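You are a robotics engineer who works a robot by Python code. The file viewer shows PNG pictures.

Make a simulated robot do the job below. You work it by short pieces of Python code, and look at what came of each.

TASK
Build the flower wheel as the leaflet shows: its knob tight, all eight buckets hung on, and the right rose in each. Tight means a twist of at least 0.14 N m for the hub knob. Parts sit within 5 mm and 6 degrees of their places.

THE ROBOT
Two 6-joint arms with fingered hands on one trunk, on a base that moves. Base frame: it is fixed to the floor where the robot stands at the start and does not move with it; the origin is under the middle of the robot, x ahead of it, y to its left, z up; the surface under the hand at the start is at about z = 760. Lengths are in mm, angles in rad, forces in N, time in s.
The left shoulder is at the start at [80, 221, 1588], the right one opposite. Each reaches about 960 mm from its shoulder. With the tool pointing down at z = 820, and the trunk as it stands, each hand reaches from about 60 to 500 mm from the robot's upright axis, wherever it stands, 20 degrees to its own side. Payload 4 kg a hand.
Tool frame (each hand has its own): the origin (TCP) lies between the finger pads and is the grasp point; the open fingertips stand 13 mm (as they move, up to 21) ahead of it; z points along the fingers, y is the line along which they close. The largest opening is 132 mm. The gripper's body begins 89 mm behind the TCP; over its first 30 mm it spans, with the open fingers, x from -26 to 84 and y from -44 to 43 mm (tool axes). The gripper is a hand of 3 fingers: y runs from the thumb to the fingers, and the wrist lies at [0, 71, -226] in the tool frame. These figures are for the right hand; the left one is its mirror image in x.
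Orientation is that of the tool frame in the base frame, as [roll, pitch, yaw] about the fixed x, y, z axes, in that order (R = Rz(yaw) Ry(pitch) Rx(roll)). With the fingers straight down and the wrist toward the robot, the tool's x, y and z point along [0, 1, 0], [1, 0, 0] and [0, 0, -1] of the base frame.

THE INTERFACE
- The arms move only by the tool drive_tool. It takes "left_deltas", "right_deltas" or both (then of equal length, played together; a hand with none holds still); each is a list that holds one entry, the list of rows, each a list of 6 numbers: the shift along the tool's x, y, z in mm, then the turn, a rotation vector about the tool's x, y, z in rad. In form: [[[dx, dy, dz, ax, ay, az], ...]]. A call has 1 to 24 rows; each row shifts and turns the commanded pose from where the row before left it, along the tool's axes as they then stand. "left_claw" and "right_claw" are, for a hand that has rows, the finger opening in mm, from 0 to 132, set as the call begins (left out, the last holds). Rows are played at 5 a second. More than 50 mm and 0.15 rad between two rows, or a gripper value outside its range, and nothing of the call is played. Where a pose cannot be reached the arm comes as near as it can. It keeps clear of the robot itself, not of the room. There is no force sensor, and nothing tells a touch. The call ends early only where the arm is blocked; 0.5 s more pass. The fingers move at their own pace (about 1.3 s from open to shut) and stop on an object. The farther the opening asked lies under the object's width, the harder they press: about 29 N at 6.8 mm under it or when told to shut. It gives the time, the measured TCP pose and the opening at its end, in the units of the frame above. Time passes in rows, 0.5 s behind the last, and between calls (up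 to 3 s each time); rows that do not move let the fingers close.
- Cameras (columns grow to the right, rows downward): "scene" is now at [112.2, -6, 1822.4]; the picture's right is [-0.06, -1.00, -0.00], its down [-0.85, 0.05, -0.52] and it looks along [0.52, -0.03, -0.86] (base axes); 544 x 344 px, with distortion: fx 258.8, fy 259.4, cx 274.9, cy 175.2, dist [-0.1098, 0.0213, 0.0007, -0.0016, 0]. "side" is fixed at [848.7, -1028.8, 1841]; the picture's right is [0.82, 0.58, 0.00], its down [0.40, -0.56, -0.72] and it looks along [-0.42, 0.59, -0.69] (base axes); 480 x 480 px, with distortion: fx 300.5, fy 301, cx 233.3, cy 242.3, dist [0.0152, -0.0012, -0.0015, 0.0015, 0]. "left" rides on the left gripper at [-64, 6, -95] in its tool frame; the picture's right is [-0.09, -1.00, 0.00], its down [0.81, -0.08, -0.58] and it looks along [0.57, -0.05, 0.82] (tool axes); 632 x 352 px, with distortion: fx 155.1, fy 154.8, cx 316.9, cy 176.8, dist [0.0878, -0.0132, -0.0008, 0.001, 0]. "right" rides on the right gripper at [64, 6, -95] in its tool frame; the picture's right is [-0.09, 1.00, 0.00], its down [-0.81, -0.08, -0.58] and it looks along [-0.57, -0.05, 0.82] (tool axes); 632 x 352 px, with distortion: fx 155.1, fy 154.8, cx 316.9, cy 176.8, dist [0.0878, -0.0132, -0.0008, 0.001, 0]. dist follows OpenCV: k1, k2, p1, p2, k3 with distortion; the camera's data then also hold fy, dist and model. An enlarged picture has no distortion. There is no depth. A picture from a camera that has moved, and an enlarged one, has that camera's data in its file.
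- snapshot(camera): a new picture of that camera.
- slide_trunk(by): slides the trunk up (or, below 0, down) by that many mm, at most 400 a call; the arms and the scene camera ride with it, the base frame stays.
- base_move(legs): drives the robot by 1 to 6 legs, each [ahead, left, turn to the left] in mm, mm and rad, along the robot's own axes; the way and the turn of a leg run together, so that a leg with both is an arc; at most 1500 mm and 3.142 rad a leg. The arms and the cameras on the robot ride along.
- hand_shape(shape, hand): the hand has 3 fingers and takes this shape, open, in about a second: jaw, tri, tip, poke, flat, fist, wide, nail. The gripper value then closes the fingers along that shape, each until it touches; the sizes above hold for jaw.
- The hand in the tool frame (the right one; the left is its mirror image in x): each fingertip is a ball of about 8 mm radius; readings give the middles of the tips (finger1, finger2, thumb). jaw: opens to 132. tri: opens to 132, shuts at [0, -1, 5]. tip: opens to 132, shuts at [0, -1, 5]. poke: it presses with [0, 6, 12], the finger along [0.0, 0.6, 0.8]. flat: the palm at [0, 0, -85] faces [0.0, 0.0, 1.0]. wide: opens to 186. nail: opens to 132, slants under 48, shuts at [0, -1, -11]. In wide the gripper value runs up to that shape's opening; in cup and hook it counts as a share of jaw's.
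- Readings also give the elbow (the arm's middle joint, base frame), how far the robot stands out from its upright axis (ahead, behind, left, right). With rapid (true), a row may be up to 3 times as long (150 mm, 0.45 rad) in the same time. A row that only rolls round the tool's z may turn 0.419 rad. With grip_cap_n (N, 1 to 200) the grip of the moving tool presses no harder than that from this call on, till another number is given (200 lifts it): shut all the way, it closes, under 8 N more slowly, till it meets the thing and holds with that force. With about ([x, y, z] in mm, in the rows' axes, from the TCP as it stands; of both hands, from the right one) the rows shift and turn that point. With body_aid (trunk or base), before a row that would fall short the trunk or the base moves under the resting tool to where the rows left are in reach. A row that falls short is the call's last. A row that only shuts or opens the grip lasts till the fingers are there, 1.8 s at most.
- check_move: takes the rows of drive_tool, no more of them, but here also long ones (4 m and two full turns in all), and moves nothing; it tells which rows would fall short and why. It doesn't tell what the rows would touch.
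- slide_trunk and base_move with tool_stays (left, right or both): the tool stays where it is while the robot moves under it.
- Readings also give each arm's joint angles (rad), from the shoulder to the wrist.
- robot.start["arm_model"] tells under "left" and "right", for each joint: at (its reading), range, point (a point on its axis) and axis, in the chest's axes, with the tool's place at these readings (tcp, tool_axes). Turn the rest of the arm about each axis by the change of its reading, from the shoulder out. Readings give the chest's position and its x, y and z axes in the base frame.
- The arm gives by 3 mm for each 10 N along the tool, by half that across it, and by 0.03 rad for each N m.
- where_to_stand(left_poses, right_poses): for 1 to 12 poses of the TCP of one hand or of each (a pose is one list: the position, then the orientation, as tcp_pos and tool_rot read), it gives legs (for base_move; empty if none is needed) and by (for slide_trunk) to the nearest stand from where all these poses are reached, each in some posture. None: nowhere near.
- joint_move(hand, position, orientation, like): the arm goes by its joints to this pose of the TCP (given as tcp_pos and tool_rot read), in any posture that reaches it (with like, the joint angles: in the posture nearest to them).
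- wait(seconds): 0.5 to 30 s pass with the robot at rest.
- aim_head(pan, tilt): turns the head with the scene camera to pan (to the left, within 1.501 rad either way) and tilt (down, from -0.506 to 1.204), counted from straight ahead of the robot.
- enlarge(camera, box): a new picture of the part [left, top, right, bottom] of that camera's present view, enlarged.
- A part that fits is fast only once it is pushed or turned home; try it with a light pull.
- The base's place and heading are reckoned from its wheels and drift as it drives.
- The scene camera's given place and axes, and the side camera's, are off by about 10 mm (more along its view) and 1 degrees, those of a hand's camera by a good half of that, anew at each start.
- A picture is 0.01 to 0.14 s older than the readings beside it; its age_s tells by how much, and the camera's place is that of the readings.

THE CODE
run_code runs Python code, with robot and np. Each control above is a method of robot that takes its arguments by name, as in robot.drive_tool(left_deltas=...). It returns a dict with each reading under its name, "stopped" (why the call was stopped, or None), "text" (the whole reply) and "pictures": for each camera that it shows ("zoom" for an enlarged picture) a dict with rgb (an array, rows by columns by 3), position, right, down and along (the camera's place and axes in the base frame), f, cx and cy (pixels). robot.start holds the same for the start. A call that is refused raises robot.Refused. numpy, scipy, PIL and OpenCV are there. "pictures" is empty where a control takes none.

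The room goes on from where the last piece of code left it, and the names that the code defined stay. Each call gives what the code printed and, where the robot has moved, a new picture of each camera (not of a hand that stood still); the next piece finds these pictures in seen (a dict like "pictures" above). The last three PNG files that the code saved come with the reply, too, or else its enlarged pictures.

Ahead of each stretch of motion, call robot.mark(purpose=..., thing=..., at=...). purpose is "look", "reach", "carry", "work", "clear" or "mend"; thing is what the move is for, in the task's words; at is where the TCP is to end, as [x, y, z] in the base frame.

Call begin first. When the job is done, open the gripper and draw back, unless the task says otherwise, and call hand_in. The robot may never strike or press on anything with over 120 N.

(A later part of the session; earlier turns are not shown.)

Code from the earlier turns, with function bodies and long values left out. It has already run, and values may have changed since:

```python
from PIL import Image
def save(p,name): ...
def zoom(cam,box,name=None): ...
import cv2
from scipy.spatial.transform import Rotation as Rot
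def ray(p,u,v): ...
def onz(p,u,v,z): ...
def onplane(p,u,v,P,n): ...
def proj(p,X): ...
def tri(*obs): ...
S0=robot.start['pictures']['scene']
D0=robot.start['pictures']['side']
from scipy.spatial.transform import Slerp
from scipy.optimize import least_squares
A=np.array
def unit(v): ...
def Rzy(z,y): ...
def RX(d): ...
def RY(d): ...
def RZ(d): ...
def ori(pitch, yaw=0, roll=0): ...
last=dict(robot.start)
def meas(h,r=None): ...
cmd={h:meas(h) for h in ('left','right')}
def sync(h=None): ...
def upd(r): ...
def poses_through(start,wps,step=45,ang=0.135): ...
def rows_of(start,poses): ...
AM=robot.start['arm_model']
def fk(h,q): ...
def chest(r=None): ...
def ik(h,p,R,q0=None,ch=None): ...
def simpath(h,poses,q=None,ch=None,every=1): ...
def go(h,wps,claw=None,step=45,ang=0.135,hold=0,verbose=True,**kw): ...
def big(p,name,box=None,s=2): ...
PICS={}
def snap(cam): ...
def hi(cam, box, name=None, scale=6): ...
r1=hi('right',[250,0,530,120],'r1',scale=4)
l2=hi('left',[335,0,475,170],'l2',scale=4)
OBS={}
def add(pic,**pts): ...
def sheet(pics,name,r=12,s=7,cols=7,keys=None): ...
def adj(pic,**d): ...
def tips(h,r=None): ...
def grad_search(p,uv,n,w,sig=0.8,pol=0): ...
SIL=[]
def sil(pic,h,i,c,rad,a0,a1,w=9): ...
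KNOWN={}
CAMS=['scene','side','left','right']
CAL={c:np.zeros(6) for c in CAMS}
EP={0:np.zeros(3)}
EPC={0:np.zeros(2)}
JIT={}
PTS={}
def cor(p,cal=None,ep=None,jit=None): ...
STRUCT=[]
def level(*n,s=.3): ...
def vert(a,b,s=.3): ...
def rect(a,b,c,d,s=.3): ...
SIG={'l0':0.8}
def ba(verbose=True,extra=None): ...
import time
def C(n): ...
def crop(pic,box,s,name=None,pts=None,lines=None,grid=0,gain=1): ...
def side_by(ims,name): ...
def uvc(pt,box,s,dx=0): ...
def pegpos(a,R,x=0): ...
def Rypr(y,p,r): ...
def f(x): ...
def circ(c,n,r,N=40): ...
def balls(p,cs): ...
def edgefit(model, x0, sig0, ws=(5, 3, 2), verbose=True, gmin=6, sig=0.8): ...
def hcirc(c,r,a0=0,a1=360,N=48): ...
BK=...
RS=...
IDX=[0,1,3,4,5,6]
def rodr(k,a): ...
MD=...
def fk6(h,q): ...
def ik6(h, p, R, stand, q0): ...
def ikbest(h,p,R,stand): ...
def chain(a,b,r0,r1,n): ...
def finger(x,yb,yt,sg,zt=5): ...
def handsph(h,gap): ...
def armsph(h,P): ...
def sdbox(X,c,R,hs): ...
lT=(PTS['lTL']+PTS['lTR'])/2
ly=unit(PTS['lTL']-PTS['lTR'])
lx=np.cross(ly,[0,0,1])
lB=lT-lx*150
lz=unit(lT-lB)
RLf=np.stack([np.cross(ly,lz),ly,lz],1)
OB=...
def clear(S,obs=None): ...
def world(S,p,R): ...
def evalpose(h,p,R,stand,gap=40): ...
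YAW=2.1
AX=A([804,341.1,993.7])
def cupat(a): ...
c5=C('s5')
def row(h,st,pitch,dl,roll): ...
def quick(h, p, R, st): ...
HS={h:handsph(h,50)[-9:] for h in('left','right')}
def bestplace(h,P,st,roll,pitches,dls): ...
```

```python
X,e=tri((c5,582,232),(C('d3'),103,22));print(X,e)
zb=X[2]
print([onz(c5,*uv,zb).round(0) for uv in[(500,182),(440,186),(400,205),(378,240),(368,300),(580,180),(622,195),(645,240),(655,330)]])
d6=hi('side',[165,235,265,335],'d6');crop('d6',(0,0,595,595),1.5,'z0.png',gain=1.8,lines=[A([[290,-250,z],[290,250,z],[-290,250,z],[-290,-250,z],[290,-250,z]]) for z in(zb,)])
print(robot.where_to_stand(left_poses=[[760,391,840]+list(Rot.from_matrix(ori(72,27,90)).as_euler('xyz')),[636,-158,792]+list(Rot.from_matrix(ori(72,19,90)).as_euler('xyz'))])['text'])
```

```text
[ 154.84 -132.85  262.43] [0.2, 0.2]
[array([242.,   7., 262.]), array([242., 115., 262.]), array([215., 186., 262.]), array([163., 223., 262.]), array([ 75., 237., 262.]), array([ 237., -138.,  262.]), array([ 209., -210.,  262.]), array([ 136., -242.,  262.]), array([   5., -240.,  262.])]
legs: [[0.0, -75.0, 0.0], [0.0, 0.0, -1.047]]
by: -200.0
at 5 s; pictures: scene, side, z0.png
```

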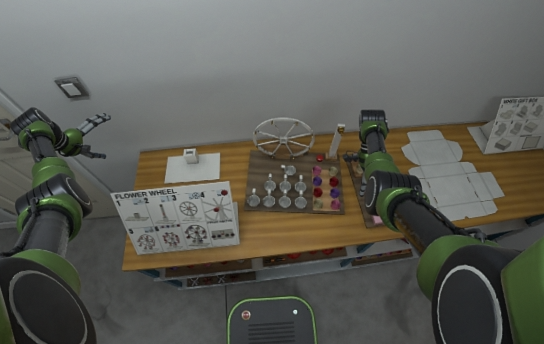

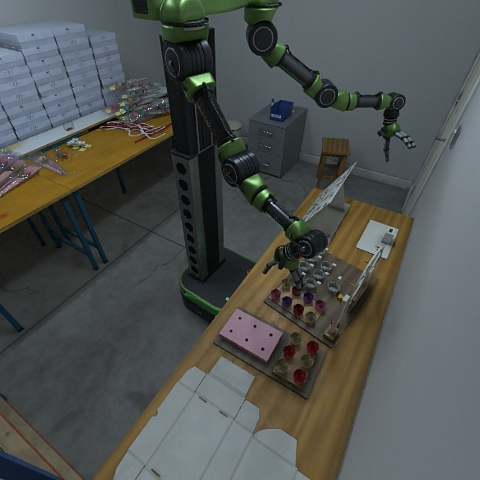

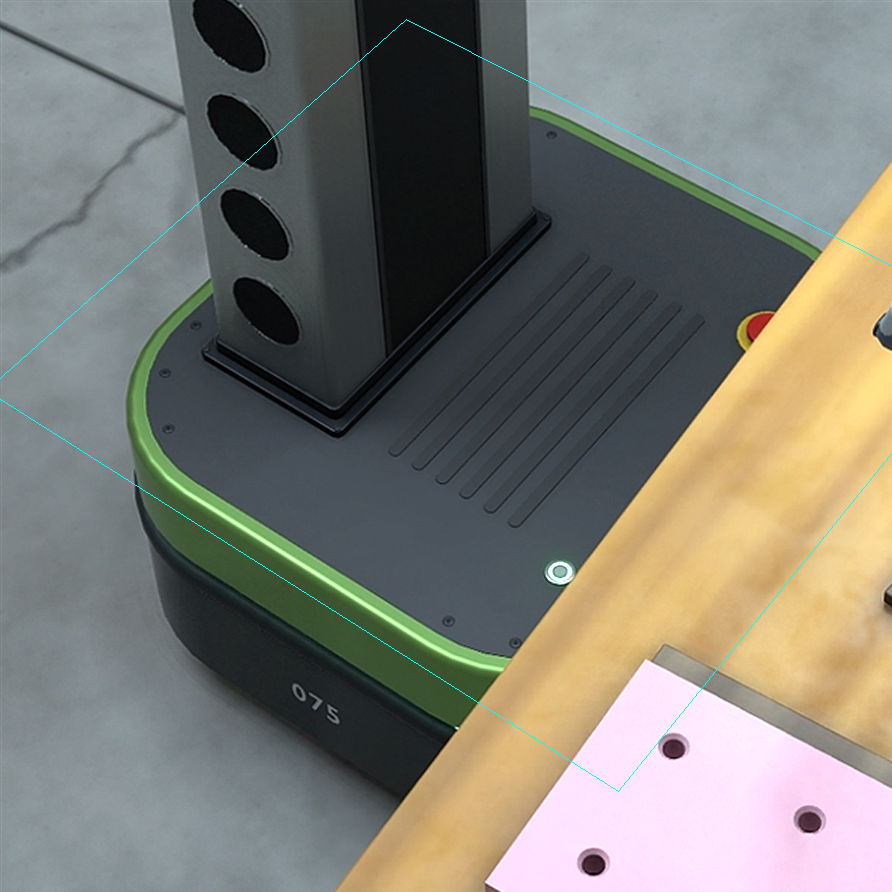

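```python
def stand_now():
    c=last['chest position'];return (c[0],c[1],c[2],np.degrees(last['robot x, y, heading'][2]))
def q_now(h): return A(last[h+'_joint angles'])[IDX]
def sim(h,poses,st=None,q=None,gap=40,obs=None,every=3,held=None,quiet=False):
    st=st or stand_now();q=q_now(h) if q is None else q;mins={};H=handsph(h,gap);worst=0;mext=0;mq=0
    if held is not None: H=np.vstack([H,held])
    for i,(p,R) in enumerate(poses):
        q1,e,P=ik6(h,p,R,st,q);dq=np.abs(q1-q).max();q=q1
        S=np.vstack([armsph(h,P),world(H,A(p,float),R)]);cl=clear(S,obs);ext=np.linalg.norm(P[4]-P[1])
        for k,v in cl.items():
            if v<mins.get(k,(1e9,))[0]: mins[k]=(round(v),i)
        worst=max(worst,e);mext=max(mext,ext);mq=max(mq,dq if i else 0)
        if not quiet and (i%every==0 or i==len(poses)-1 or e>1): print(i,A(p).round(0),'q',q,'e %.1f ext %.0f'%(e,ext),'lf %.0f'%cl.get('leaflet',0))
    print('n',len(poses),'worst',round(worst,1),'ext',round(mext),'dq',round(mq,2),mins)
    return q
wl=[([625,330,1130],ori(28,10,-90))]
pl=poses_through(cmd['left'],wl);ql=sim('left',pl,gap=132)
wr=[([610,-365,1000],ori(72)),([640,-400,1090],ori(48)),([600,-440,1190],ori(25))]
pr=poses_through(cmd['right'],wr);sim('right',pr,gap=132)
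ST=(52,-116,1510,-20)
Pp=np.mean([PTS[k] for k in('pFL','pFR','pBL','pBR')],0);print(Pp)
q=sim('left',[(A([790,-326,995]),ori(22,-5.6,-90))],ST,ql)
q=sim('left',[(A([818,342,1075]),ori(22,2.1,-90)),(A([818,342,992]),ori(22,2.1,-90))],ST,q)
```

```text
0 [ 695.  546. 1121.] q [ 0.67  0.79  0.78  0.22 -1.55 -1.1 ] e 0.0 ext 692 lf 113
3 [ 681.  502. 1122.] q [ 0.67  0.61  1.04  0.43 -1.7  -0.74] e 0.0 ext 659 lf 93
6 [ 667.  459. 1124.] q [ 0.65  0.44  1.27  0.66 -1.73 -0.35] e 0.0 ext 622 lf 85
9 [ 653.  416. 1126.] q [ 0.61  0.27  1.48  0.86 -1.64  0.03] e 0.0 ext 582 lf 91
12 [ 639.  373. 1128.] q [ 0.53  0.1   1.65  1.   -1.42  0.39] e 0.0 ext 543 lf 105
15 [ 625.  330. 1130.] q [ 0.4  -0.05  1.79  1.05 -1.11  0.74] e 0.0 ext 508 lf 105
n 16 worst 0.0 ext 692 dq 0.13 {'leaflet': (85, 6), 'leafstand': (154, 4), 'table': (279, 1), 'wall': (155, 0)}
0 [ 591. -359.  981.] q [ 0.25  0.6   0.82 -0.15 -2.   -0.27] e 0.0 ext 688 lf 398
3 [ 618. -374. 1022.] q [ 0.29  0.42  1.24 -0.09 -1.93 -0.32] e 0.0 ext 628 lf 418
6 [ 640. -400. 1090.] q [ 0.37  0.32  1.52  0.01 -1.82 -0.37] e 0.0 ext 572 lf 456
9 [ 600. -440. 1190.] q [ 0.57  0.14  1.91  0.23 -1.68 -0.5 ] e 0.0 ext 475 lf 519
n 10 worst 0.0 ext 688 dq 0.16 {'leaflet': (398, 0), 'leafstand': (493, 0), 'table': (188, 0), 'wall': (259, 6)}
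[ 799.25 -326.57 1011.76]
0 [ 790 -326  995] q [-0.31  0.34  1.07  0.88 -0.22  0.91] e 0.0 ext 655 lf 224
n 1 worst 0.0 ext 655 dq 0 {'leaflet': (224, 0), 'leafstand': (309, 0), 'table': (202, 0), 'wall': (150, 0)}
0 [ 818  342 1075] q [ 1.04  0.42  1.2   1.27 -1.41  0.35] e 0.0 ext 636 lf 86
1 [818 342 992] q [ 1.04  0.48  0.85  1.32 -1.33  0.07] e 0.0 ext 685 lf 24
n 2 worst 0.0 ext 685 dq 0.35 {'leaflet': (24, 1), 'leafstand': (112, 1), 'table': (199, 1), 'wall': (86, 1)}
at 5 s; pictures: none, as the robot has not moved
```

```python
def resample(start,poses,n):
    P=A([start[0]]+[p for p,_ in poses]);R=Rot.from_matrix([start[1]]+[r for _,r in poses]);t=np.arange(len(P));tt=np.linspace(0,len(P)-1,n+1)[1:]
    Rs=Slerp(t,R)(tt).as_matrix();return [(A([np.interp(x,t,P[:,k]) for k in range(3)]),Rs[i]) for i,x in enumerate(tt)]
pr=resample(cmd['right'],pr,len(pl))
robot.mark(purpose='reach',thing='post',at=[625,330,1130])
r=upd(robot.drive_tool(left_deltas=[rows_of(cmd['left'],pl)],right_deltas=[rows_of(cmd['right'],pr)],left_claw=62))
cmd['left']=pl[-1];cmd['right']=pr[-1]
print(r['text'])
```

```text
clock: 9.7
left_tcp_pos: [622.3, 331.1, 1132.8]
left_tool_rot: [-3.137, 1.085, -2.966]
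left_finger_gap: 61.8
left_shape: jaw
left_fingertips: [[-12.6, 39.0, 4.8], [12.2, 38.9, 5.0], [0.3, -40.4, 4.3]]
left_joint angles: [0.414, -0.049, 0.0, 1.808, 1.058, -1.127, 0.742]
left_elbow: [97.5, 230.1, 1213.0]
right_tcp_pos: [599.9, -440.4, 1191.0]
right_tool_rot: [2.009, 0.004, 1.567]
right_finger_gap: 131.7
right_shape: jaw
right_fingertips: [[11.3, 74.6, 6.0], [-12.1, 74.3, 5.2], [0.0, -75.4, 4.3]]
right_joint angles: [0.567, 0.131, 0.0, 1.941, 0.227, -1.693, -0.496]
right_elbow: [150.8, -265.1, 1226.3]
left joints allow a turn about the tool's z of: [4.363, -1.396]
right joints allow a turn about the tool's z of: [3.665, -2.094]
trunk travel left (down, up): [-840.0, 0.0]
robot x, y, heading: [0.9, -1.7, -0.002]
stands out: [649.0, 290.0, 433.0, 492.0]
chest position: [3.2, -0.1, 1588.2]
chest axes: [[1.0, 0.0, -0.0019], [0.0, 1.0, 0.0002], [0.0019, -0.0002, 1.0]]
head pan, tilt: [-0.061, 1.025]
at 10 s; pictures: scene, right, left, side
```

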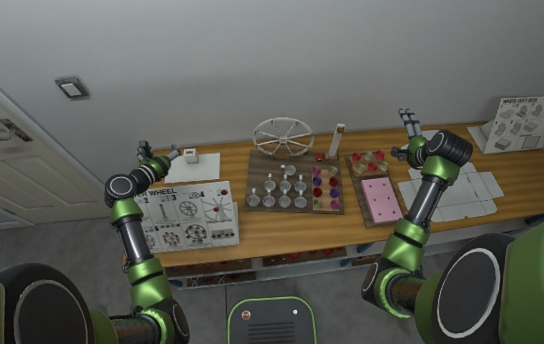

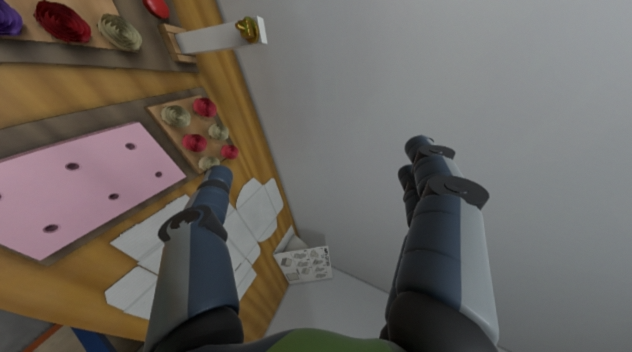

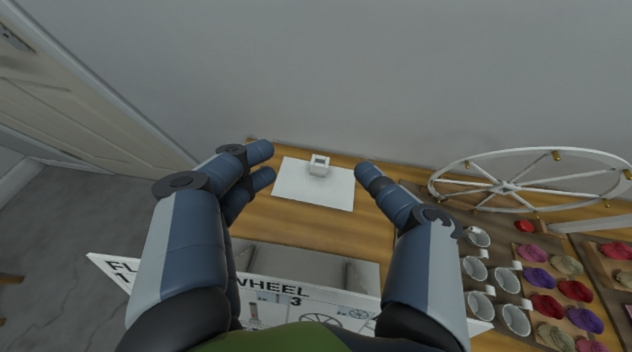

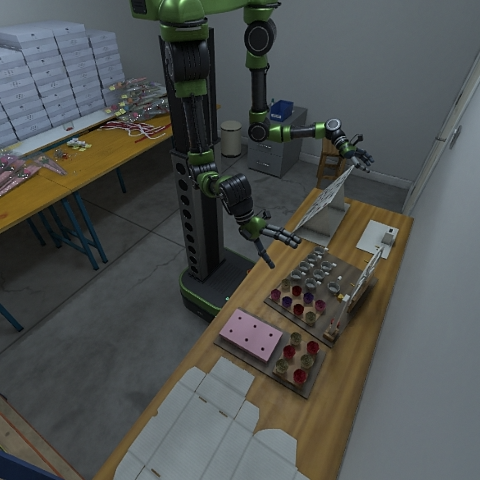

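```python
r=robot.snapshot(camera='left');print(r['text']);print(r.keys())
l5=hi('left',[225,125,395,225],'l5');l6=hi('left',[385,135,632,352],'l6',scale=4);save(l5,'z0.png');save(l6,'z1.png')
print(l5['position'],seen['left']['position'])
```

```text
taken
dict_keys(['stopped', 'text', 'taken', 'pictures'])
[ 571.4  325.7 1232.2] [ 571.4  325.7 1232.2]
at 10 s; pictures: z0.png, z1.png
```

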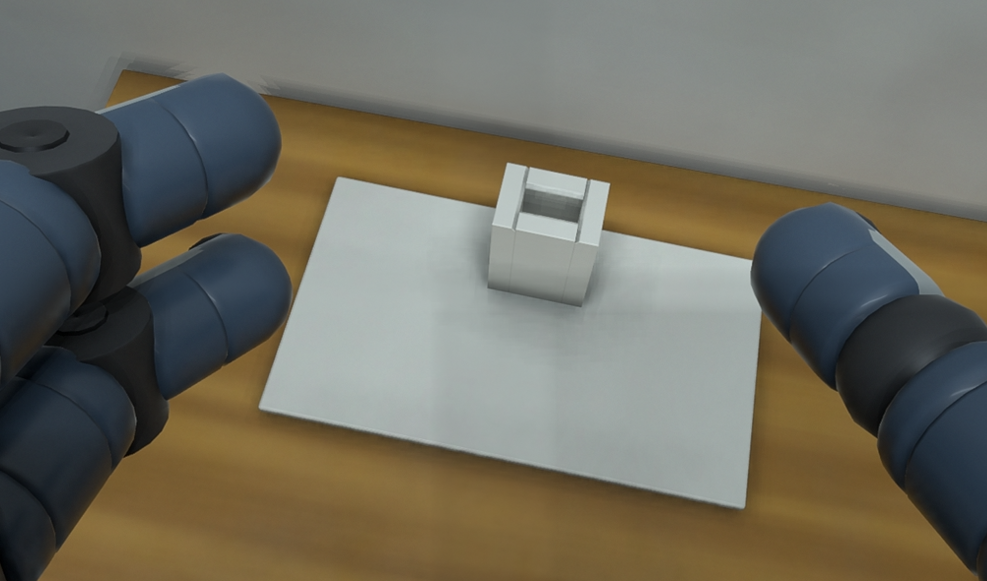

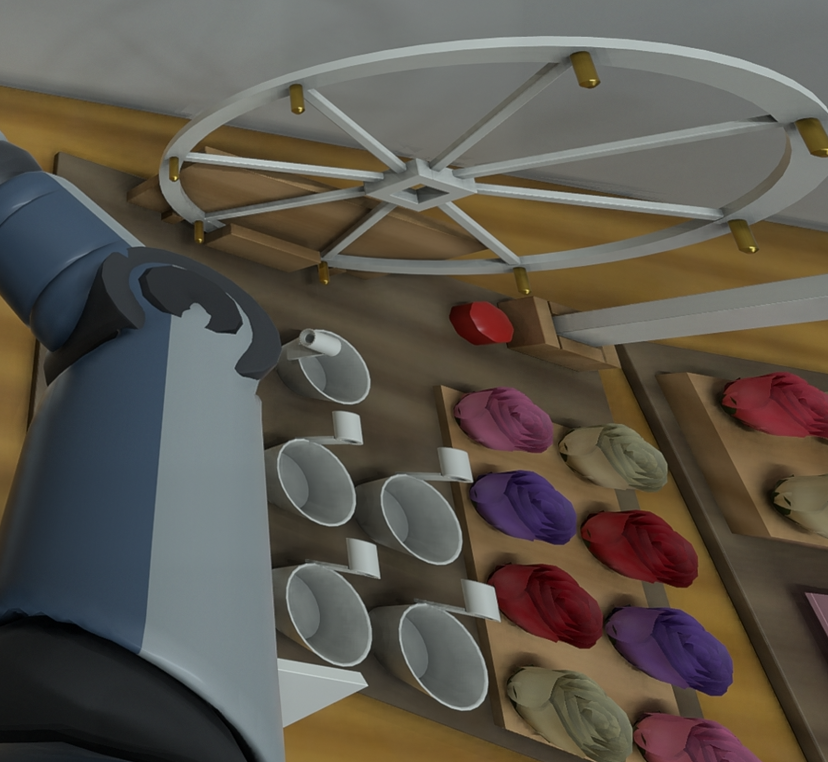

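```python
def camB(p):
    B=np.stack([p['right'],p['down'],p['along']],1);u,_,vt=np.linalg.svd(B);return u@vt
MOUNT={}
for h in('left','right'):
    p,R=meas(h,robot.start);c=robot.start['pictures'][h];MOUNT[h]=(R.T@(c['position']-p),R.T@camB(c));print(h,MOUNT[h][0],(MOUNT[h][1]*1000).round(0).T)
def tcp_of(pic):
    t,M=MOUNT[pic['cam']];R=camB(pic)@M.T;return A(pic['position'])-R@t,R
def now(h): return tcp_of(snap(h))
def rdeg(Ra,Rb): return np.degrees(Rot.from_matrix(Ra@Rb.T).as_rotvec())
p,R=now('left');print(p-cmd['left'][0],rdeg(R,cmd['left'][1]))
p,R=tcp_of(l2);print(p,rdeg(R,ori(40,-30)),l2['hand']['left'][0])
p,R=tcp_of(r1);print(p,r1['hand']['right'][0])
def pred(pic,names):
    for n in names: OBS[(pic,n)]=proj(C(pic),PTS[n])[0]
add('l5',plBL=(337,177),plFL=(259,408),plFR=(744.5,505.5),sBL=(507,162.5),sBR=(610,183),sFR=(599,247),sFL=(492,226),sbFL=(488.5,287.5),sbFR=(582,305),tBL=(123,69))
add('l6',bBL=(57,152),rBL=(442,385),hFL=(532,296),lTR=(366,685))
for pic in('l5','l6'):
    for k in OBS:
        if k[0]==pic: print(k,proj(C(pic),PTS[k[1]])[0]-OBS[k])
print(proj(C('l6'),[PTS[k] for k in('hFL','hBL','hFR','bBR')]))
sheet(['l5','l6'],'z0.png')
```

```text
left [-64.11   6.77 -96.58] [[ -92. -996.    1.]
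 [ 815.  -76. -574.]
 [ 572.  -52.  819.]]
right [ 61.29   5.97 -93.99] [[ -92.  996.   -0.]
 [-814.  -76. -575.]
 [-573.  -53.  818.]]
[ 2.   -1.72  0.29] [-0.14 -0.05 -0.1 ]
[ 704.77  558.92 1120.63] [-0.17  0.03 -0.11] [ 700.3  559.8 1121.3]
[ 580.68 -354.24  971.83] [ 580.2 -355.4  972.2]
('l5', 'plBL') [-10.59  -2.39]
('l5', 'plFL') [-13.95  -1.11]
('l5', 'plFR') [-11.24   2.83]
('l5', 'sBL') [-13.76  -1.16]
('l5', 'sBR') [-12.74  -0.64]
('l5', 'sFR') [-13.17  -1.52]
('l5', 'sFL') [-14.11  -2.45]
('l5', 'sbFL') [-13.53  -0.86]
('l5', 'sbFR') [-12.08   0.93]
('l5', 'tBL') [-11.24  -1.94]
('l6', 'bBL') [-4.16 -1.21]
('l6', 'rBL') [-9.71 -0.39]
('l6', 'hFL') [ 5.85 47.57]
('l6', 'lTR') [-32.25  -8.76]
[[537.85 343.57]
 [525.68 295.92]
 [613.12 367.82]
 [575.46 319.37]]
at 10 s; pictures: z0.png
```

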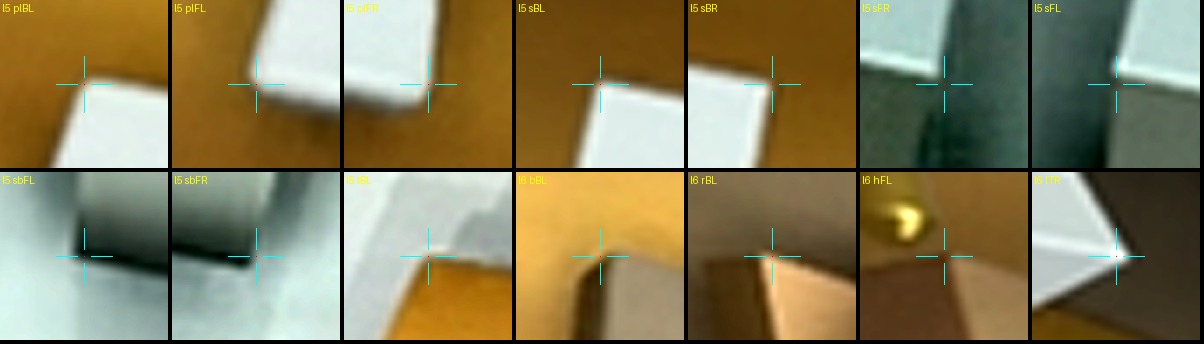

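```python
print([PICS[k]['position'] for k in('s1','s2')],seen['scene']['position'],S0['position'],seen['side']['position'],D0['position'])
Mn=np.mean([MOUNT['left'][1]],0)
def nomM(sx):
    al=unit([-sx*0.5725,-0.0525,0.8185]);rt=unit([-0.092,sx*0.9958,0]);rt=unit(rt-al*(rt@al));return np.stack([rt,np.cross(al,rt),al],1)
MOUNT={'left':(A([-64.,6,-95]),nomM(-1)),'right':(A([64.,6,-95]),nomM(1))}
LOG=[]
def setpose(pic,p,R):
    t,M=MOUNT[pic['cam']];pic.setdefault('raw',(A(pic['position']),camB(pic)));B=R@M
    pic.update(position=p+R@t,right=B[:,0],down=B[:,1],along=B[:,2],tcp=(p,R))
def fuse(pic,c=None):
    h=pic['cam'];p1,R1=tcp_of(pic);p2,R2=pic['hand'][h];ps=[p1,p2]+([c[0]] if c else [])
    setpose(pic,np.mean(ps,0),Rot.from_matrix([R1,R2]).mean().as_matrix())
    return p1,p2
for k in('l2','l3'): print(fuse(PICS[k],(A([700,560,1120.]),None)))
for k in('l5','l6'): print(fuse(PICS[k],cmd['left']))
for k in('r1','r3','r4'): print(fuse(PICS[k],meas('right',robot.start)))
PICS['l0']['hand']={'left':meas('left',robot.start)};fuse(PICS['l0'])
TO=A([[-12,74,5],[12,74,5],[0,-75,4.]])
def tipsat(pic,T): p,R=PICS[pic]['tcp'];return [p+R@A(t) for t in T]
TL=(TO+A(robot.start['left_fingertips']))/2;TR=(TO*[-1,1,1]+A(robot.start['right_fingertips']))/2
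SIL=[(k,tipsat(k,TL if k[0]=='l' else TR)[i%3],q) for i,(k,_,q) in enumerate(SIL)]
for n,t in zip(['LF1','LF2','LT'],tipsat('l2',TL)): KNOWN[n]=t
for n,t in zip(['RF1','RF2','RT'],tipsat('r1',TR)): KNOWN[n]=t
def sil2(pic,T,c,rad,a0,a1,w=9):
    an=np.radians(np.linspace(a0,a1,14));n=np.stack([np.cos(an),-np.sin(an)],1)
    q,g=grad_search(PICS[pic],A(c)+n*A(rad),n,w,1.2);SIL.append((pic,T,q[g>8]));return q
T5=tipsat('l5',[[-12.3,39,4.9],[12.1,39,5],[0.1,-40.2,4.2]])
qs=[sil2('l5',T5[0],(216,139),65,-60,80),sil2('l5',T5[1],(235,289),56,-60,80),sil2('l5',T5[2],(816,266),63,95,220)]
adj('l5',plBL=(-3,-6),plFL=(-8,6),plFR=(3,18),sBL=(-4,-3),sBR=(0,-1),sFR=(-5,-3),sFL=(-2,-8),sbFL=(-8,3),sbFR=(-6,12),tBL=(-3,-2))
OBS[('l6','hBL')]=OBS.pop(('l6','hFL'));OBS.pop(('l6','lTR'));adj('l6',bBL=(10,-3),rBL=(-12,0),hBL=(6,0))
import inspect
src_ba=None
JSIG=A([.8,.8,.8,.07,.07,.07])
def ba(verbose=True,free=None):
    names=sorted({k[1] for k in OBS})
    for n in names:
        if n not in PTS:
            o=[(cor(PICS[k[0]]),*OBS[k]) for k in OBS if k[1]==n]
            PTS[n]=KNOWN[n].copy() if n in KNOWN else (tri(*o)[0] if len(o)>1 else onz(*o[0],770))
    eps=[e for e in EP if e];pics=sorted({k[0] for k in OBS}|{s[0] for s in SIL})
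    js=sorted({(PICS[k]['cam'],PICS[k]['t']) for k in pics if PICS[k]['cam']!='side'})
    byp={k:[o[1] for o in OBS if o[0]==k] for k in pics};UV={k:A([OBS[(k,n)] for n in byp[k]]) for k in pics}
    B0={k:camB(PICS[k]) for k in pics};rv=lambda v:cv2.Rodrigues(np.radians(v))[0]
    def unpack(x):
        cal={c:x[6*i:6*i+6] for i,c in enumerate(CAMS)};i=24;rad=x[i];i+=1
        ep={0:np.zeros(3)}
        for e in eps: ep[e]=x[i:i+3];i+=3
        jit={}
        for j in js: jit[j]=x[i:i+6];i+=6
        return cal,rad,ep,jit,{n:x[i+3*k:i+3*k+3] for k,n in enumerate(names)}
    def f(x,rep=False):
        cal,rad,ep,jit,P=unpack(x);out=[];Rc={c:rv(cal[c][3:]) for c in CAMS}
        for k in pics:
            if not byp[k]: continue
            p=PICS[k];o=p['position']+B0[k]@cal[p['cam']][:3];B=B0[k]@Rc[p['cam']];j=jit.get((p['cam'],p['t']))
            if j is not None: o=o+j[:3];B=rv(j[3:])@B
            if p['cam']!='side' and p['epoch']:
                e=ep[p['epoch']];Z=rv(A([0,0,e[2]]));c0=np.r_[EPC[p['epoch']],0];o=Z@(o-c0)+c0+[e[0],e[1],0];B=Z@B
            c=dict(p,position=o,right=B[:,0],down=B[:,1],along=B[:,2])
            e=proj(c,[P[n] for n in byp[k]])-UV[k]
            out.append((e/A([1.5 if n in KNOWN else SIG.get(k,.7) for n in byp[k]])[:,None]).ravel())
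            if rep: print(k,'rms',round(float(np.sqrt((e**2).mean())),2),{n:v.round(1).tolist() for n,v in zip(byp[k],e) if np.linalg.norm(v)>1.8})
        for k,T,q in SIL:
            p=PICS[k];Tc=Rc[p['cam']].T@(B0[k].T@(T-p['position'])-cal[p['cam']][:3])
            d=np.c_[(q-[p['cx'],p['cy']])/p['f'],np.ones(len(q))];d/=np.linalg.norm(d,axis=1)[:,None]
            e=np.sqrt(np.maximum(Tc@Tc-(d@Tc)**2,0))-rad;out.append(e/1.2)
            if rep: print('sil',k,round(float(e.mean()),2),round(float(e.std()),2),end='; ')
        for n in names:
            if n in KNOWN: out.append((P[n]-KNOWN[n])/1.2)
        for s in STRUCT: out.append(s(P))
        for c in CAMS: out.append(cal[c]/(A([8,8,12,.8,.8,.8]) if c in('scene','side') else A([4,4,6,.5,.5,.5])))
        for e in eps: out.append(ep[e]/A([15,15,1.5]))
        for j in js: out.append(jit[j]/(JSIG*(A([1.6,1.6,1.6,1,1,1]) if j[0]=='scene' else 1)))
        out.append([(rad-8.3)/.4])
        return np.concatenate(out)
    x0=np.concatenate([CAL[c] for c in CAMS]+[[8.3]]+[EP[e] for e in eps]+[JIT.get(j,np.zeros(6)) for j in js]+[PTS[n] for n in names])
    s=least_squares(f,x0,loss='soft_l1',f_scale=2.,x_scale='jac',max_nfev=15,ftol=1e-5)
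    cal,rad,ep,jit,P=unpack(s.x);CAL.update(cal);EP.update(ep);JIT.update(jit);PTS.update(P)
    sd=np.sqrt(np.diag(np.linalg.pinv(s.jac.T@s.jac)))
    if verbose: f(s.x,True);print();print({j:v.round(2).tolist() for j,v in jit.items()})
    for i,c in enumerate(CAMS): print(c,cal[c],'+-',sd[6*i:6*i+6])
    print('rad',rad,'ep',ep,'cost',s.cost,len(s.fun),len(s.x))
t0=time.time();ba();print(time.time()-t0)
for n in 'bFL bFR bBR plFL plFR plBL sFL sFR sBL sBR pFL pFR pBL pBR lTL lTR tBL'.split(): print(n,PTS[n])
```

```text
[array([ 111.9,   -3.5, 1822.4]), array([ 111.9,   -3.5, 1822.4])] [ 109.3   -5.  1822.5] [ 112.2   -6.  1822.4] [  848.7 -1028.8  1841. ] [  848.7 -1028.8  1841. ]
(array([ 704.1 ,  559.14, 1122.22]), array([ 700.3,  559.8, 1121.3]))
(array([ 704.1 ,  559.14, 1122.22]), array([ 700.3,  559.8, 1121.3]))
(array([ 625.58,  328.83, 1131.15]), array([ 622.3,  331.1, 1132.8]))
(array([ 625.58,  328.83, 1131.15]), array([ 622.3,  331.1, 1132.8]))
(array([ 580.58, -357.02,  970.87]), array([ 580.2, -355.4,  972.2]))
(array([ 580.58, -357.02,  970.87]), array([ 580.2, -355.4,  972.2]))
(array([ 580.58, -357.02,  970.87]), array([ 580.2, -355.4,  972.2]))
d1 rms 0.47 {}
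d2 rms 0.6 {}
d3 rms 0.48 {}
l0 rms 0.66 {}
l2 rms 0.23 {}
l5 rms 0.28 {}
l6 rms 0.22 {}
r1 rms 0.13 {}
r3 rms 0.24 {}
s1 rms 0.25 {}
s2 rms 0.48 {'LF2': [-1.8, 0.3]}
s3 rms 0.68 {}
sil l3 -0.44 0.21; sil l3 -0.09 0.13; sil l3 0.19 0.51; sil r3 -0.13 0.42; sil r3 -0.08 0.12; sil r3 0.25 0.26; sil l5 -0.13 0.31; sil l5 0.09 0.37; sil l5 0.39 0.15; 
{('left', 0.0): [0.43, -0.3, -0.18, -0.02, -0.01, -0.02], ('left', 5.1): [-0.24, -0.16, 0.37, -0.02, 0.01, 0.01], ('left', 9.7): [-0.38, 1.81, -0.01, 0.01, 0.03, 0.05], ('right', 5.1): [-0.03, 0.2, -0.22, 0.0, -0.0, -0.02], ('scene', 5.1): [-0.12, 0.04, -0.17, -0.0, 0.01, 0.0]}
scene [-1.34  8.45  7.14 -0.73  0.49 -0.29] +- [2.34 2.16 1.7  0.12 0.12 0.09]
side [-5.88  0.08  5.91 -0.18 -0.17  0.05] +- [1.75 1.9  2.16 0.09 0.07 0.06]
left [ 3.03  1.45 -4.63 -0.48 -0.38 -0.01] +- [0.31 0.35 0.57 0.1  0.08 0.08]
right [ 1.93  1.26 -4.26 -0.13 -0.15 -0.3 ] +- [0.6  0.54 0.59 0.19 0.18 0.1 ]
rad 8.36496028131033 ep {0: array([0., 0., 0.])} cost 43.55717897229611 470 181
6.7866370677948
bFL [551.48  94.28 767.37]
bFR [ 506.47 -343.27  767.44]
bBR [ 824.3  -376.25  767.39]
plFL [705.29 466.92 764.73]
plFR [714.28 207.72 764.71]
plBL [854.64 472.15 764.71]
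sFL [804.61 368.13 834.94]
sFR [806.55 313.4  834.75]
sBL [843.11 369.54 835.17]
sBR [845.1  314.77 834.95]
pFL [ 794.25 -312.86 1009.11]
pFR [ 791.62 -342.52 1008.97]
pBL [ 807.8 -314.2 1009.3]
pBR [ 805.1  -343.69 1009.22]
lTL [ 526.81  542.33 1023.74]
lTR [ 553.83  122.21 1023.27]
tBL [899.32 626.64 758.6 ]
at 10 s; pictures: none, as the robot has not moved
```

```python
robot.mark(purpose='reach',thing='post',at=[748,-19,1070])
r=upd(robot.base_move(legs=[[63,-105,-0.347]]));print(r['stopped'],r['robot x, y, heading'],r['left_tcp_pos'])
r=upd(robot.slide_trunk(by=-60));print(r['stopped'],r['chest position'])
r=upd(robot.aim_head(pan=0.45,tilt=0.95));print(r['text'])
```

```text
None [45.6, -112.6, -0.34] [743.5, -5.7, 1130.4]
None [48.5, -114.0, 1526.6]
clock: 14.7
left_tcp_pos: [742.1, -6.6, 1070.4]
left_tool_rot: [-3.139, 1.084, 2.979]
left_finger_gap: 61.8
left_shape: jaw
left_fingertips: [[-12.6, 39.0, 4.8], [12.2, 38.9, 5.0], [0.3, -40.4, 4.3]]
left_joint angles: [0.414, -0.051, 0.0, 1.81, 1.056, -1.127, 0.744]
left_elbow: [210.9, 70.7, 1150.0]
right_tcp_pos: [464.4, -726.2, 1131.1]
right_tool_rot: [2.008, 0.003, 1.233]
right_finger_gap: 131.7
right_shape: jaw
right_fingertips: [[11.3, 74.6, 6.0], [-12.1, 74.3, 5.2], [0.0, -75.4, 4.3]]
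right_joint angles: [0.567, 0.131, 0.0, 1.941, 0.227, -1.693, -0.496]
right_elbow: [99.5, -412.4, 1160.7]
trunk travel left (down, up): [-780.0, 60.0]
robot x, y, heading: [45.6, -112.5, -0.34]
stands out: [648.0, 290.0, 433.0, 492.0]
chest position: [48.3, -113.9, 1526.9]
chest axes: [[0.9438, -0.3305, -0.0019], [0.3305, 0.9438, 0.0003], [0.0017, -0.0009, 1.0]]
head pan, tilt: [0.45, 0.949]
at 15 s; pictures: scene, right, left, side
```

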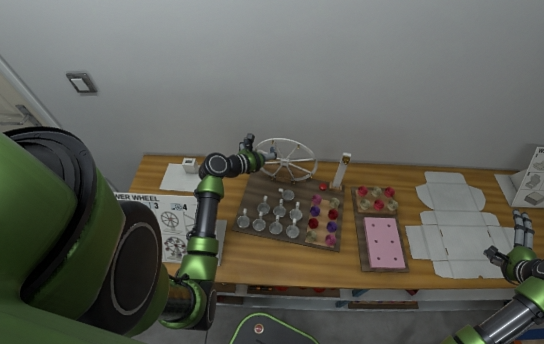

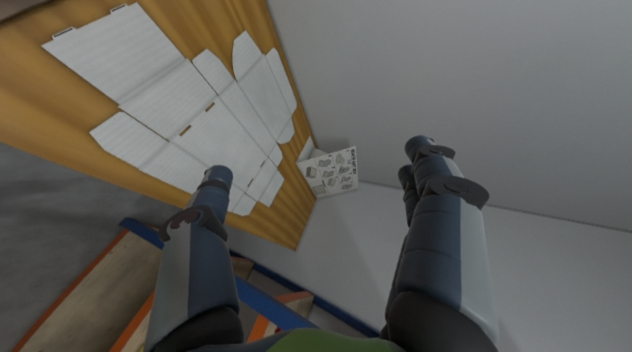

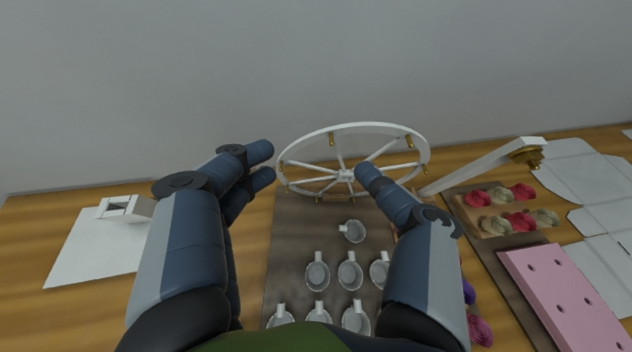

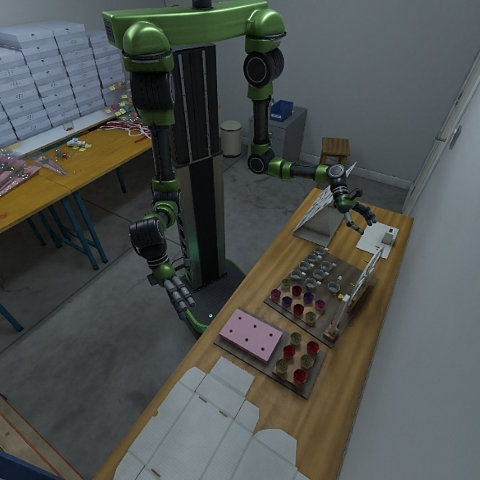

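```python
EPOCH=1;EP[1]=np.zeros(3);EPC[1]=A([45.6,-112.5])
s7=hi('scene',[150,125,415,280],'s7',scale=5);save(s7,'z0.png')
l7=hi('left',[255,110,445,335],'l7',scale=5);save(l7,'z1.png')
l8=hi('left',[30,180,170,300],'l8',scale=4);l9=hi('left',[405,125,632,352],'l9',scale=3)
side_by([Image.fromarray(l8['rgb']),Image.fromarray(l9['rgb'])],'z2.png');print(l8['rgb'].shape)
for k in('l7','l8','l9'): print(fuse(PICS[k]))
```

```text
(421, 452, 3)
(array([ 743.06,   -7.68, 1072.48]), array([ 742.1,   -6.6, 1070.4]))
(array([ 743.06,   -7.68, 1072.48]), array([ 742.1,   -6.6, 1070.4]))
(array([ 743.06,   -7.68, 1072.48]), array([ 742.1,   -6.6, 1070.4]))
at 15 s; pictures: z0.png, z1.png, z2.png
```

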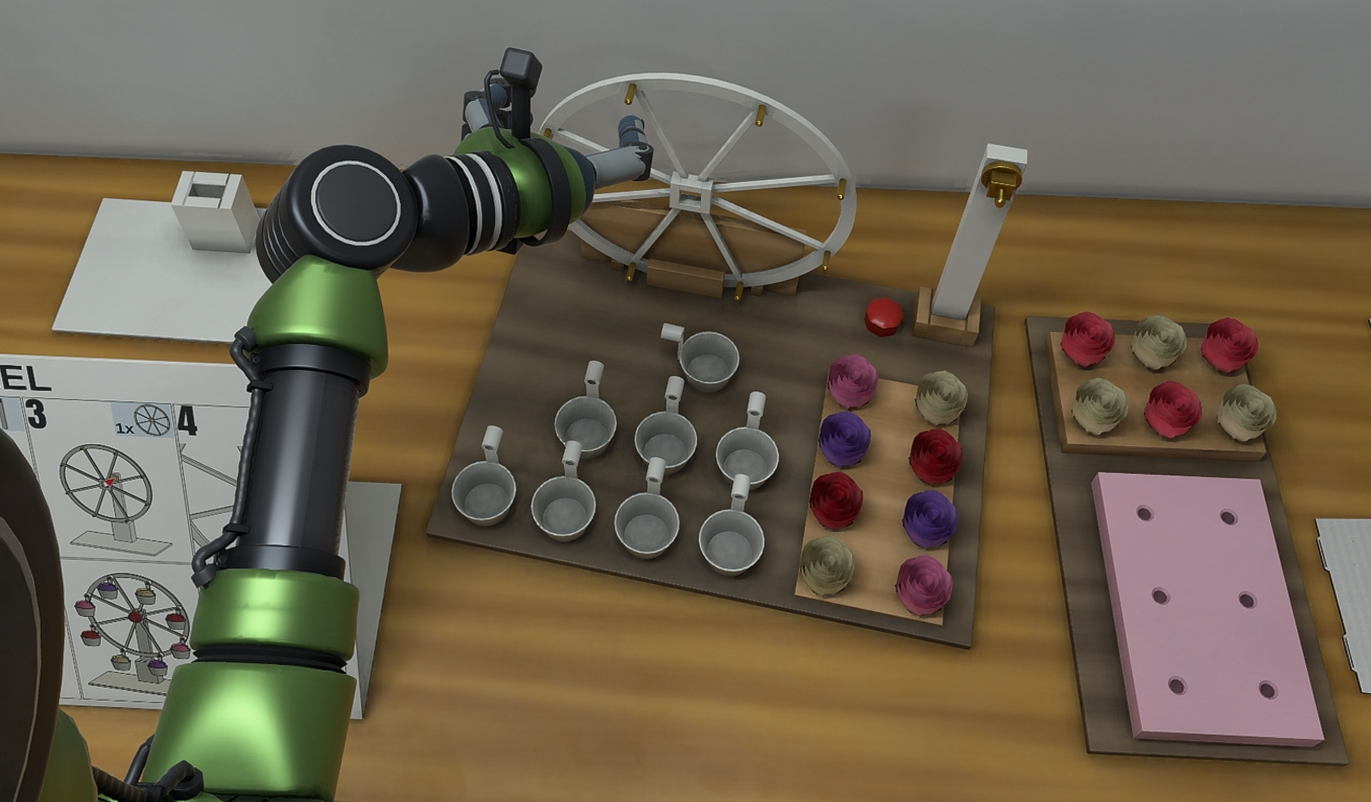

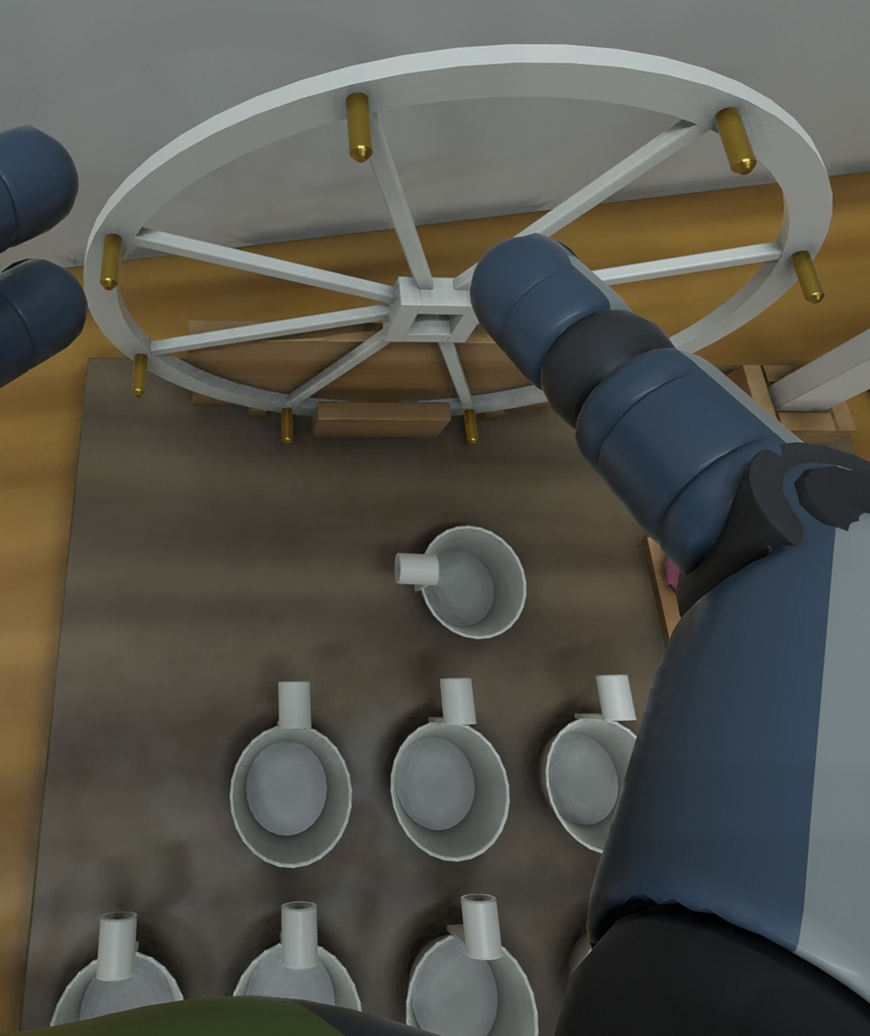

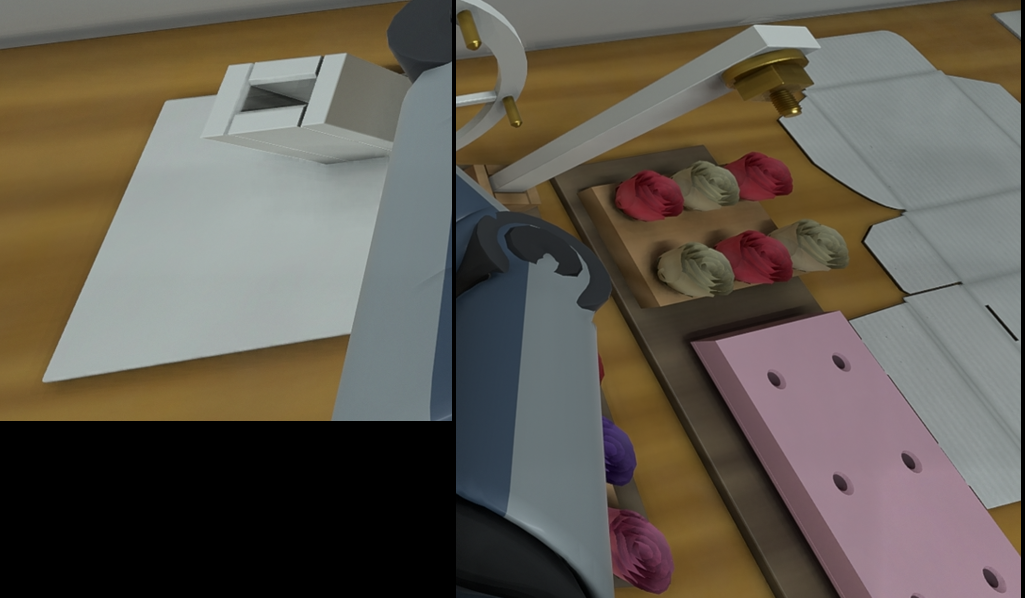

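```python
add('s7',plFL=(52.5,329),plBL=(103,198),sBL=(183,171),sBR=(242,174),sFR=(232,209),sFL=(172,205.5),sbFR=(249,252.5),sbFL=(193,249),bFL=(427,531),bFR=(971,645),bBR=(995,304),rFR=(942,624),pBL=(989,143.5),pBR=(1027,148.5),pFR=(1026.5,164),pFL=(987.5,159),fA=(1139.5,735),fB=(1098,473),fC=(1259,479),fD=(1323.5,741),f3=(1144.5,513.5),f6=(1228.5,517.5),f2=(1160.5,596),f5=(1247,600),f1=(1177.5,686),f4=(1268,690))
add('l7',bBL=(89,358),rBL=(647,537))
add('l8',plFL=(43,381),plBL=(165,100.5),sBL=(229,65),sBR=(346,53),sFR=(327,123),sFL=(201,138),sbFL=(327,164))
add('l9',**{k:(v[0]-456,v[1]) for k,v in dict(pBL=(754,25),pFL=(768,47.5),pFR=(821,46.5),pBR=(805,26),fB=(714,339.5),fC=(840,311),f3=(776.5,379),f6=(841.5,362.5),f2=(843.5,483),f5=(911.5,461.5),f4=(993,579)).items()})
sheet(['s7'],'z0.png');sheet(['l7','l8','l9'],'z1.png')
```

```text
at 15 s; pictures: z0.png, z1.png
```

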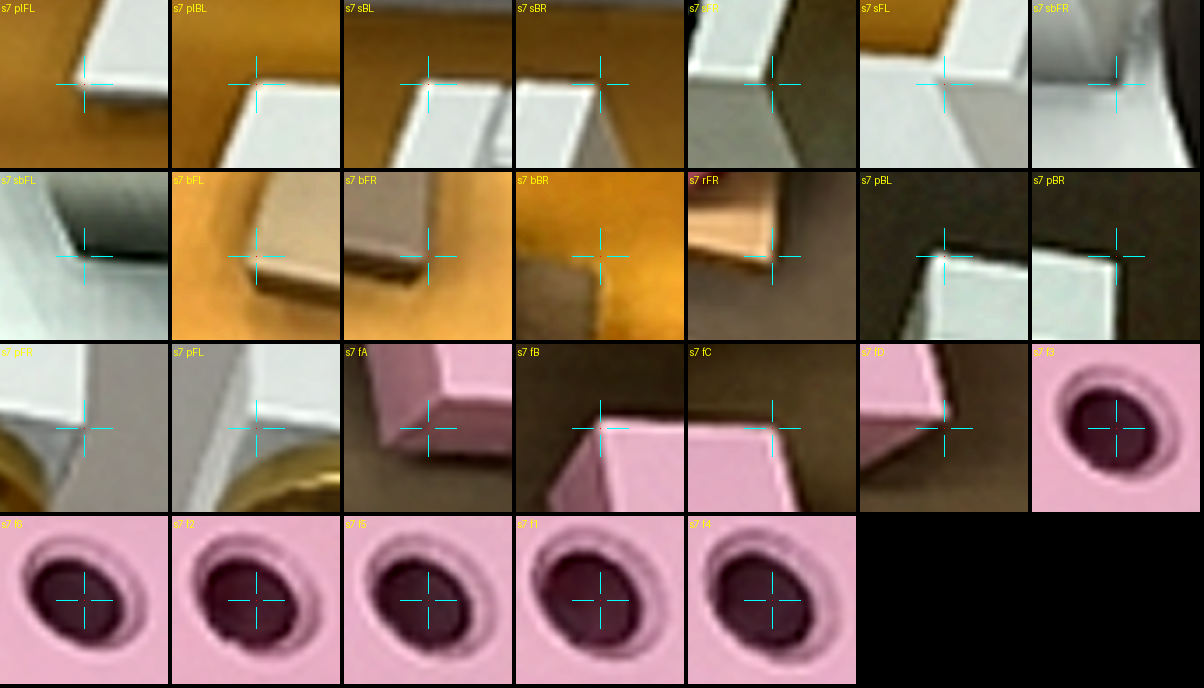

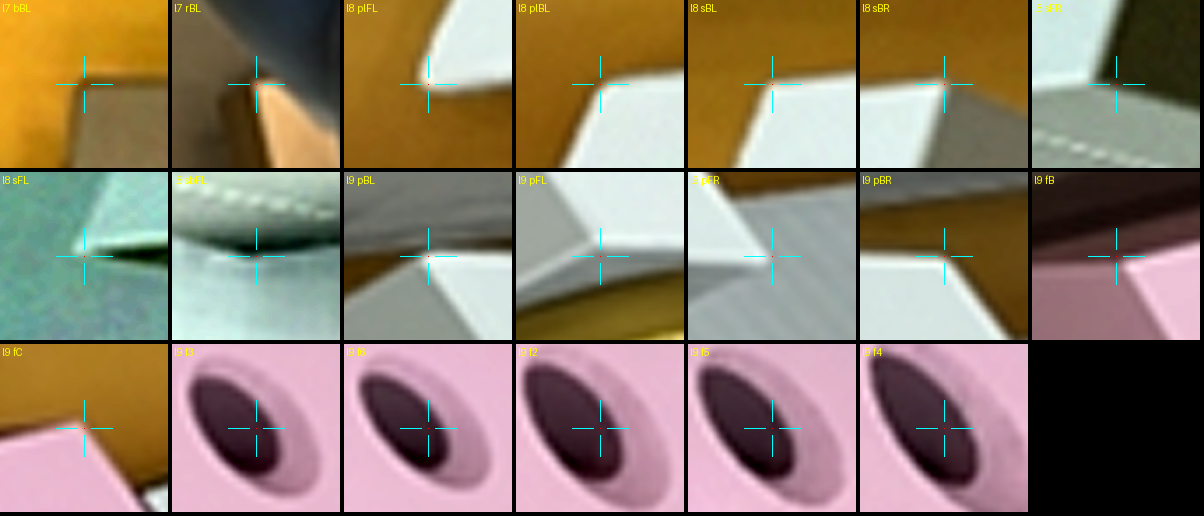

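```python
adj('s7',plFL=(-11,2),plBL=(-3,-4),sBL=(-4,-3),sBR=(-3,-3),sFR=(-9,-4),sFL=(-10,-6),sbFR=(2,8),sbFL=(-4,4),bFL=(-9,6),bFR=(3,10),bBR=(0,6),rFR=(-2,11),pBL=(-10,-4),pBR=(0,5),pFR=(2,-3),pFL=(-10,-14),fA=(13,-32),fB=(-2,-10),fC=(0,-2),fD=(6,-10),f3=(3,-5),f6=(0,-8),f2=(2,-6),f5=(4,-5),f1=(2,-5),f4=(2,-3))
adj('l7',bBL=(-2,-9),rBL=(0,-4));adj('l8',plFL=(-11,9),plBL=(-2,-10),sBL=(-5,-4),sBR=(0,-3),sFR=(-22,0),sFL=(-14,-5),sbFL=(0,4))
adj('l9',pBL=(-2,-4),pFL=(-6,-11),pFR=(0,10),pBR=(4,0),fB=(8,4),fC=(0,-7),f3=(0,2),f6=(0,-3),f2=(0,5),f5=(-2,3),f4=(-6,2))
for k in('f3','f6','f2','f5','f4'): OBS.pop(('l9',k))
ba()
for n in 'bFL bFR bBR plFL plFR plBL sFL sFR sBL sBR pFL pFR pBL pBR lTL lTR tBL'.split(): print(n,PTS[n])
```

```text
d1 rms 0.47 {}
d2 rms 0.66 {'LF1': [-0.8, 1.6]}
d3 rms 0.59 {'fA': [-2.0, -0.7]}
l0 rms 0.66 {}
l2 rms 0.3 {}
l5 rms 0.29 {}
l6 rms 0.31 {}
l7 rms 0.34 {}
l8 rms 0.38 {}
l9 rms 0.23 {}
r1 rms 0.16 {}
r3 rms 0.29 {}
s1 rms 0.27 {}
s2 rms 0.51 {'LF2': [-1.9, 0.3]}
s3 rms 0.72 {}
s7 rms 0.38 {}
sil l3 -0.43 0.2; sil l3 -0.1 0.14; sil l3 0.2 0.5; sil r3 -0.12 0.39; sil r3 -0.1 0.12; sil r3 0.22 0.27; sil l5 -0.13 0.3; sil l5 0.09 0.36; sil l5 0.42 0.15; 
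{('left', 0.0): [0.45, -0.42, -0.16, -0.02, -0.01, -0.02], ('left', 5.1): [-0.3, -0.24, 0.44, -0.02, 0.01, -0.01], ('left', 9.7): [-0.33, 1.81, -0.01, 0.02, 0.02, 0.05], ('left', 14.7): [0.02, 0.2, -0.17, -0.01, 0.03, -0.0], ('right', 5.1): [0.12, 0.35, -0.09, 0.0, -0.0, -0.02], ('scene', 5.1): [0.01, 0.53, -0.07, -0.01, -0.01, 0.02], ('scene', 14.7): [-0.04, -0.52, -0.11, 0.01, 0.01, -0.01]}
scene [-0.37  8.75  7.04 -0.74  0.46 -0.26] +- [1.94 1.77 1.43 0.1  0.1  0.07]
side [-6.2   0.26  4.99 -0.17 -0.17  0.05] +- [1.55 1.61 1.99 0.07 0.06 0.05]
left [ 2.99  1.4  -4.67 -0.51 -0.37 -0.  ] +- [0.28 0.31 0.55 0.08 0.07 0.07]
right [ 2.15  1.06 -4.38 -0.23 -0.22 -0.34] +- [0.58 0.5  0.58 0.17 0.17 0.1 ]
rad 8.34437797351377 ep {0: array([0., 0., 0.]), 1: array([ 1.04, -0.85, -0.31])} cost 59.368068148641726 567 196
bFL [551.5   94.19 767.2 ]
bFR [ 506.32 -343.41  767.26]
bBR [ 824.34 -376.46  767.22]
plFL [705.27 466.99 764.71]
plFR [714.2  207.76 764.66]
plBL [854.67 472.24 764.76]
sFL [804.48 368.17 835.1 ]
sFR [806.31 313.55 834.93]
sBL [843.01 369.54 835.28]
sBR [844.88 314.89 835.13]
pFL [ 794.36 -312.81 1008.65]
pFR [ 791.45 -342.69 1008.68]
pBL [ 807.84 -314.29 1008.95]
pBR [ 804.99 -343.86 1009.03]
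lTL [ 526.59  542.22 1024.  ]
lTR [ 553.61  122.09 1023.44]
tBL [899.22 626.69 758.71]
at 15 s; pictures: none, as the robot has not moved
```

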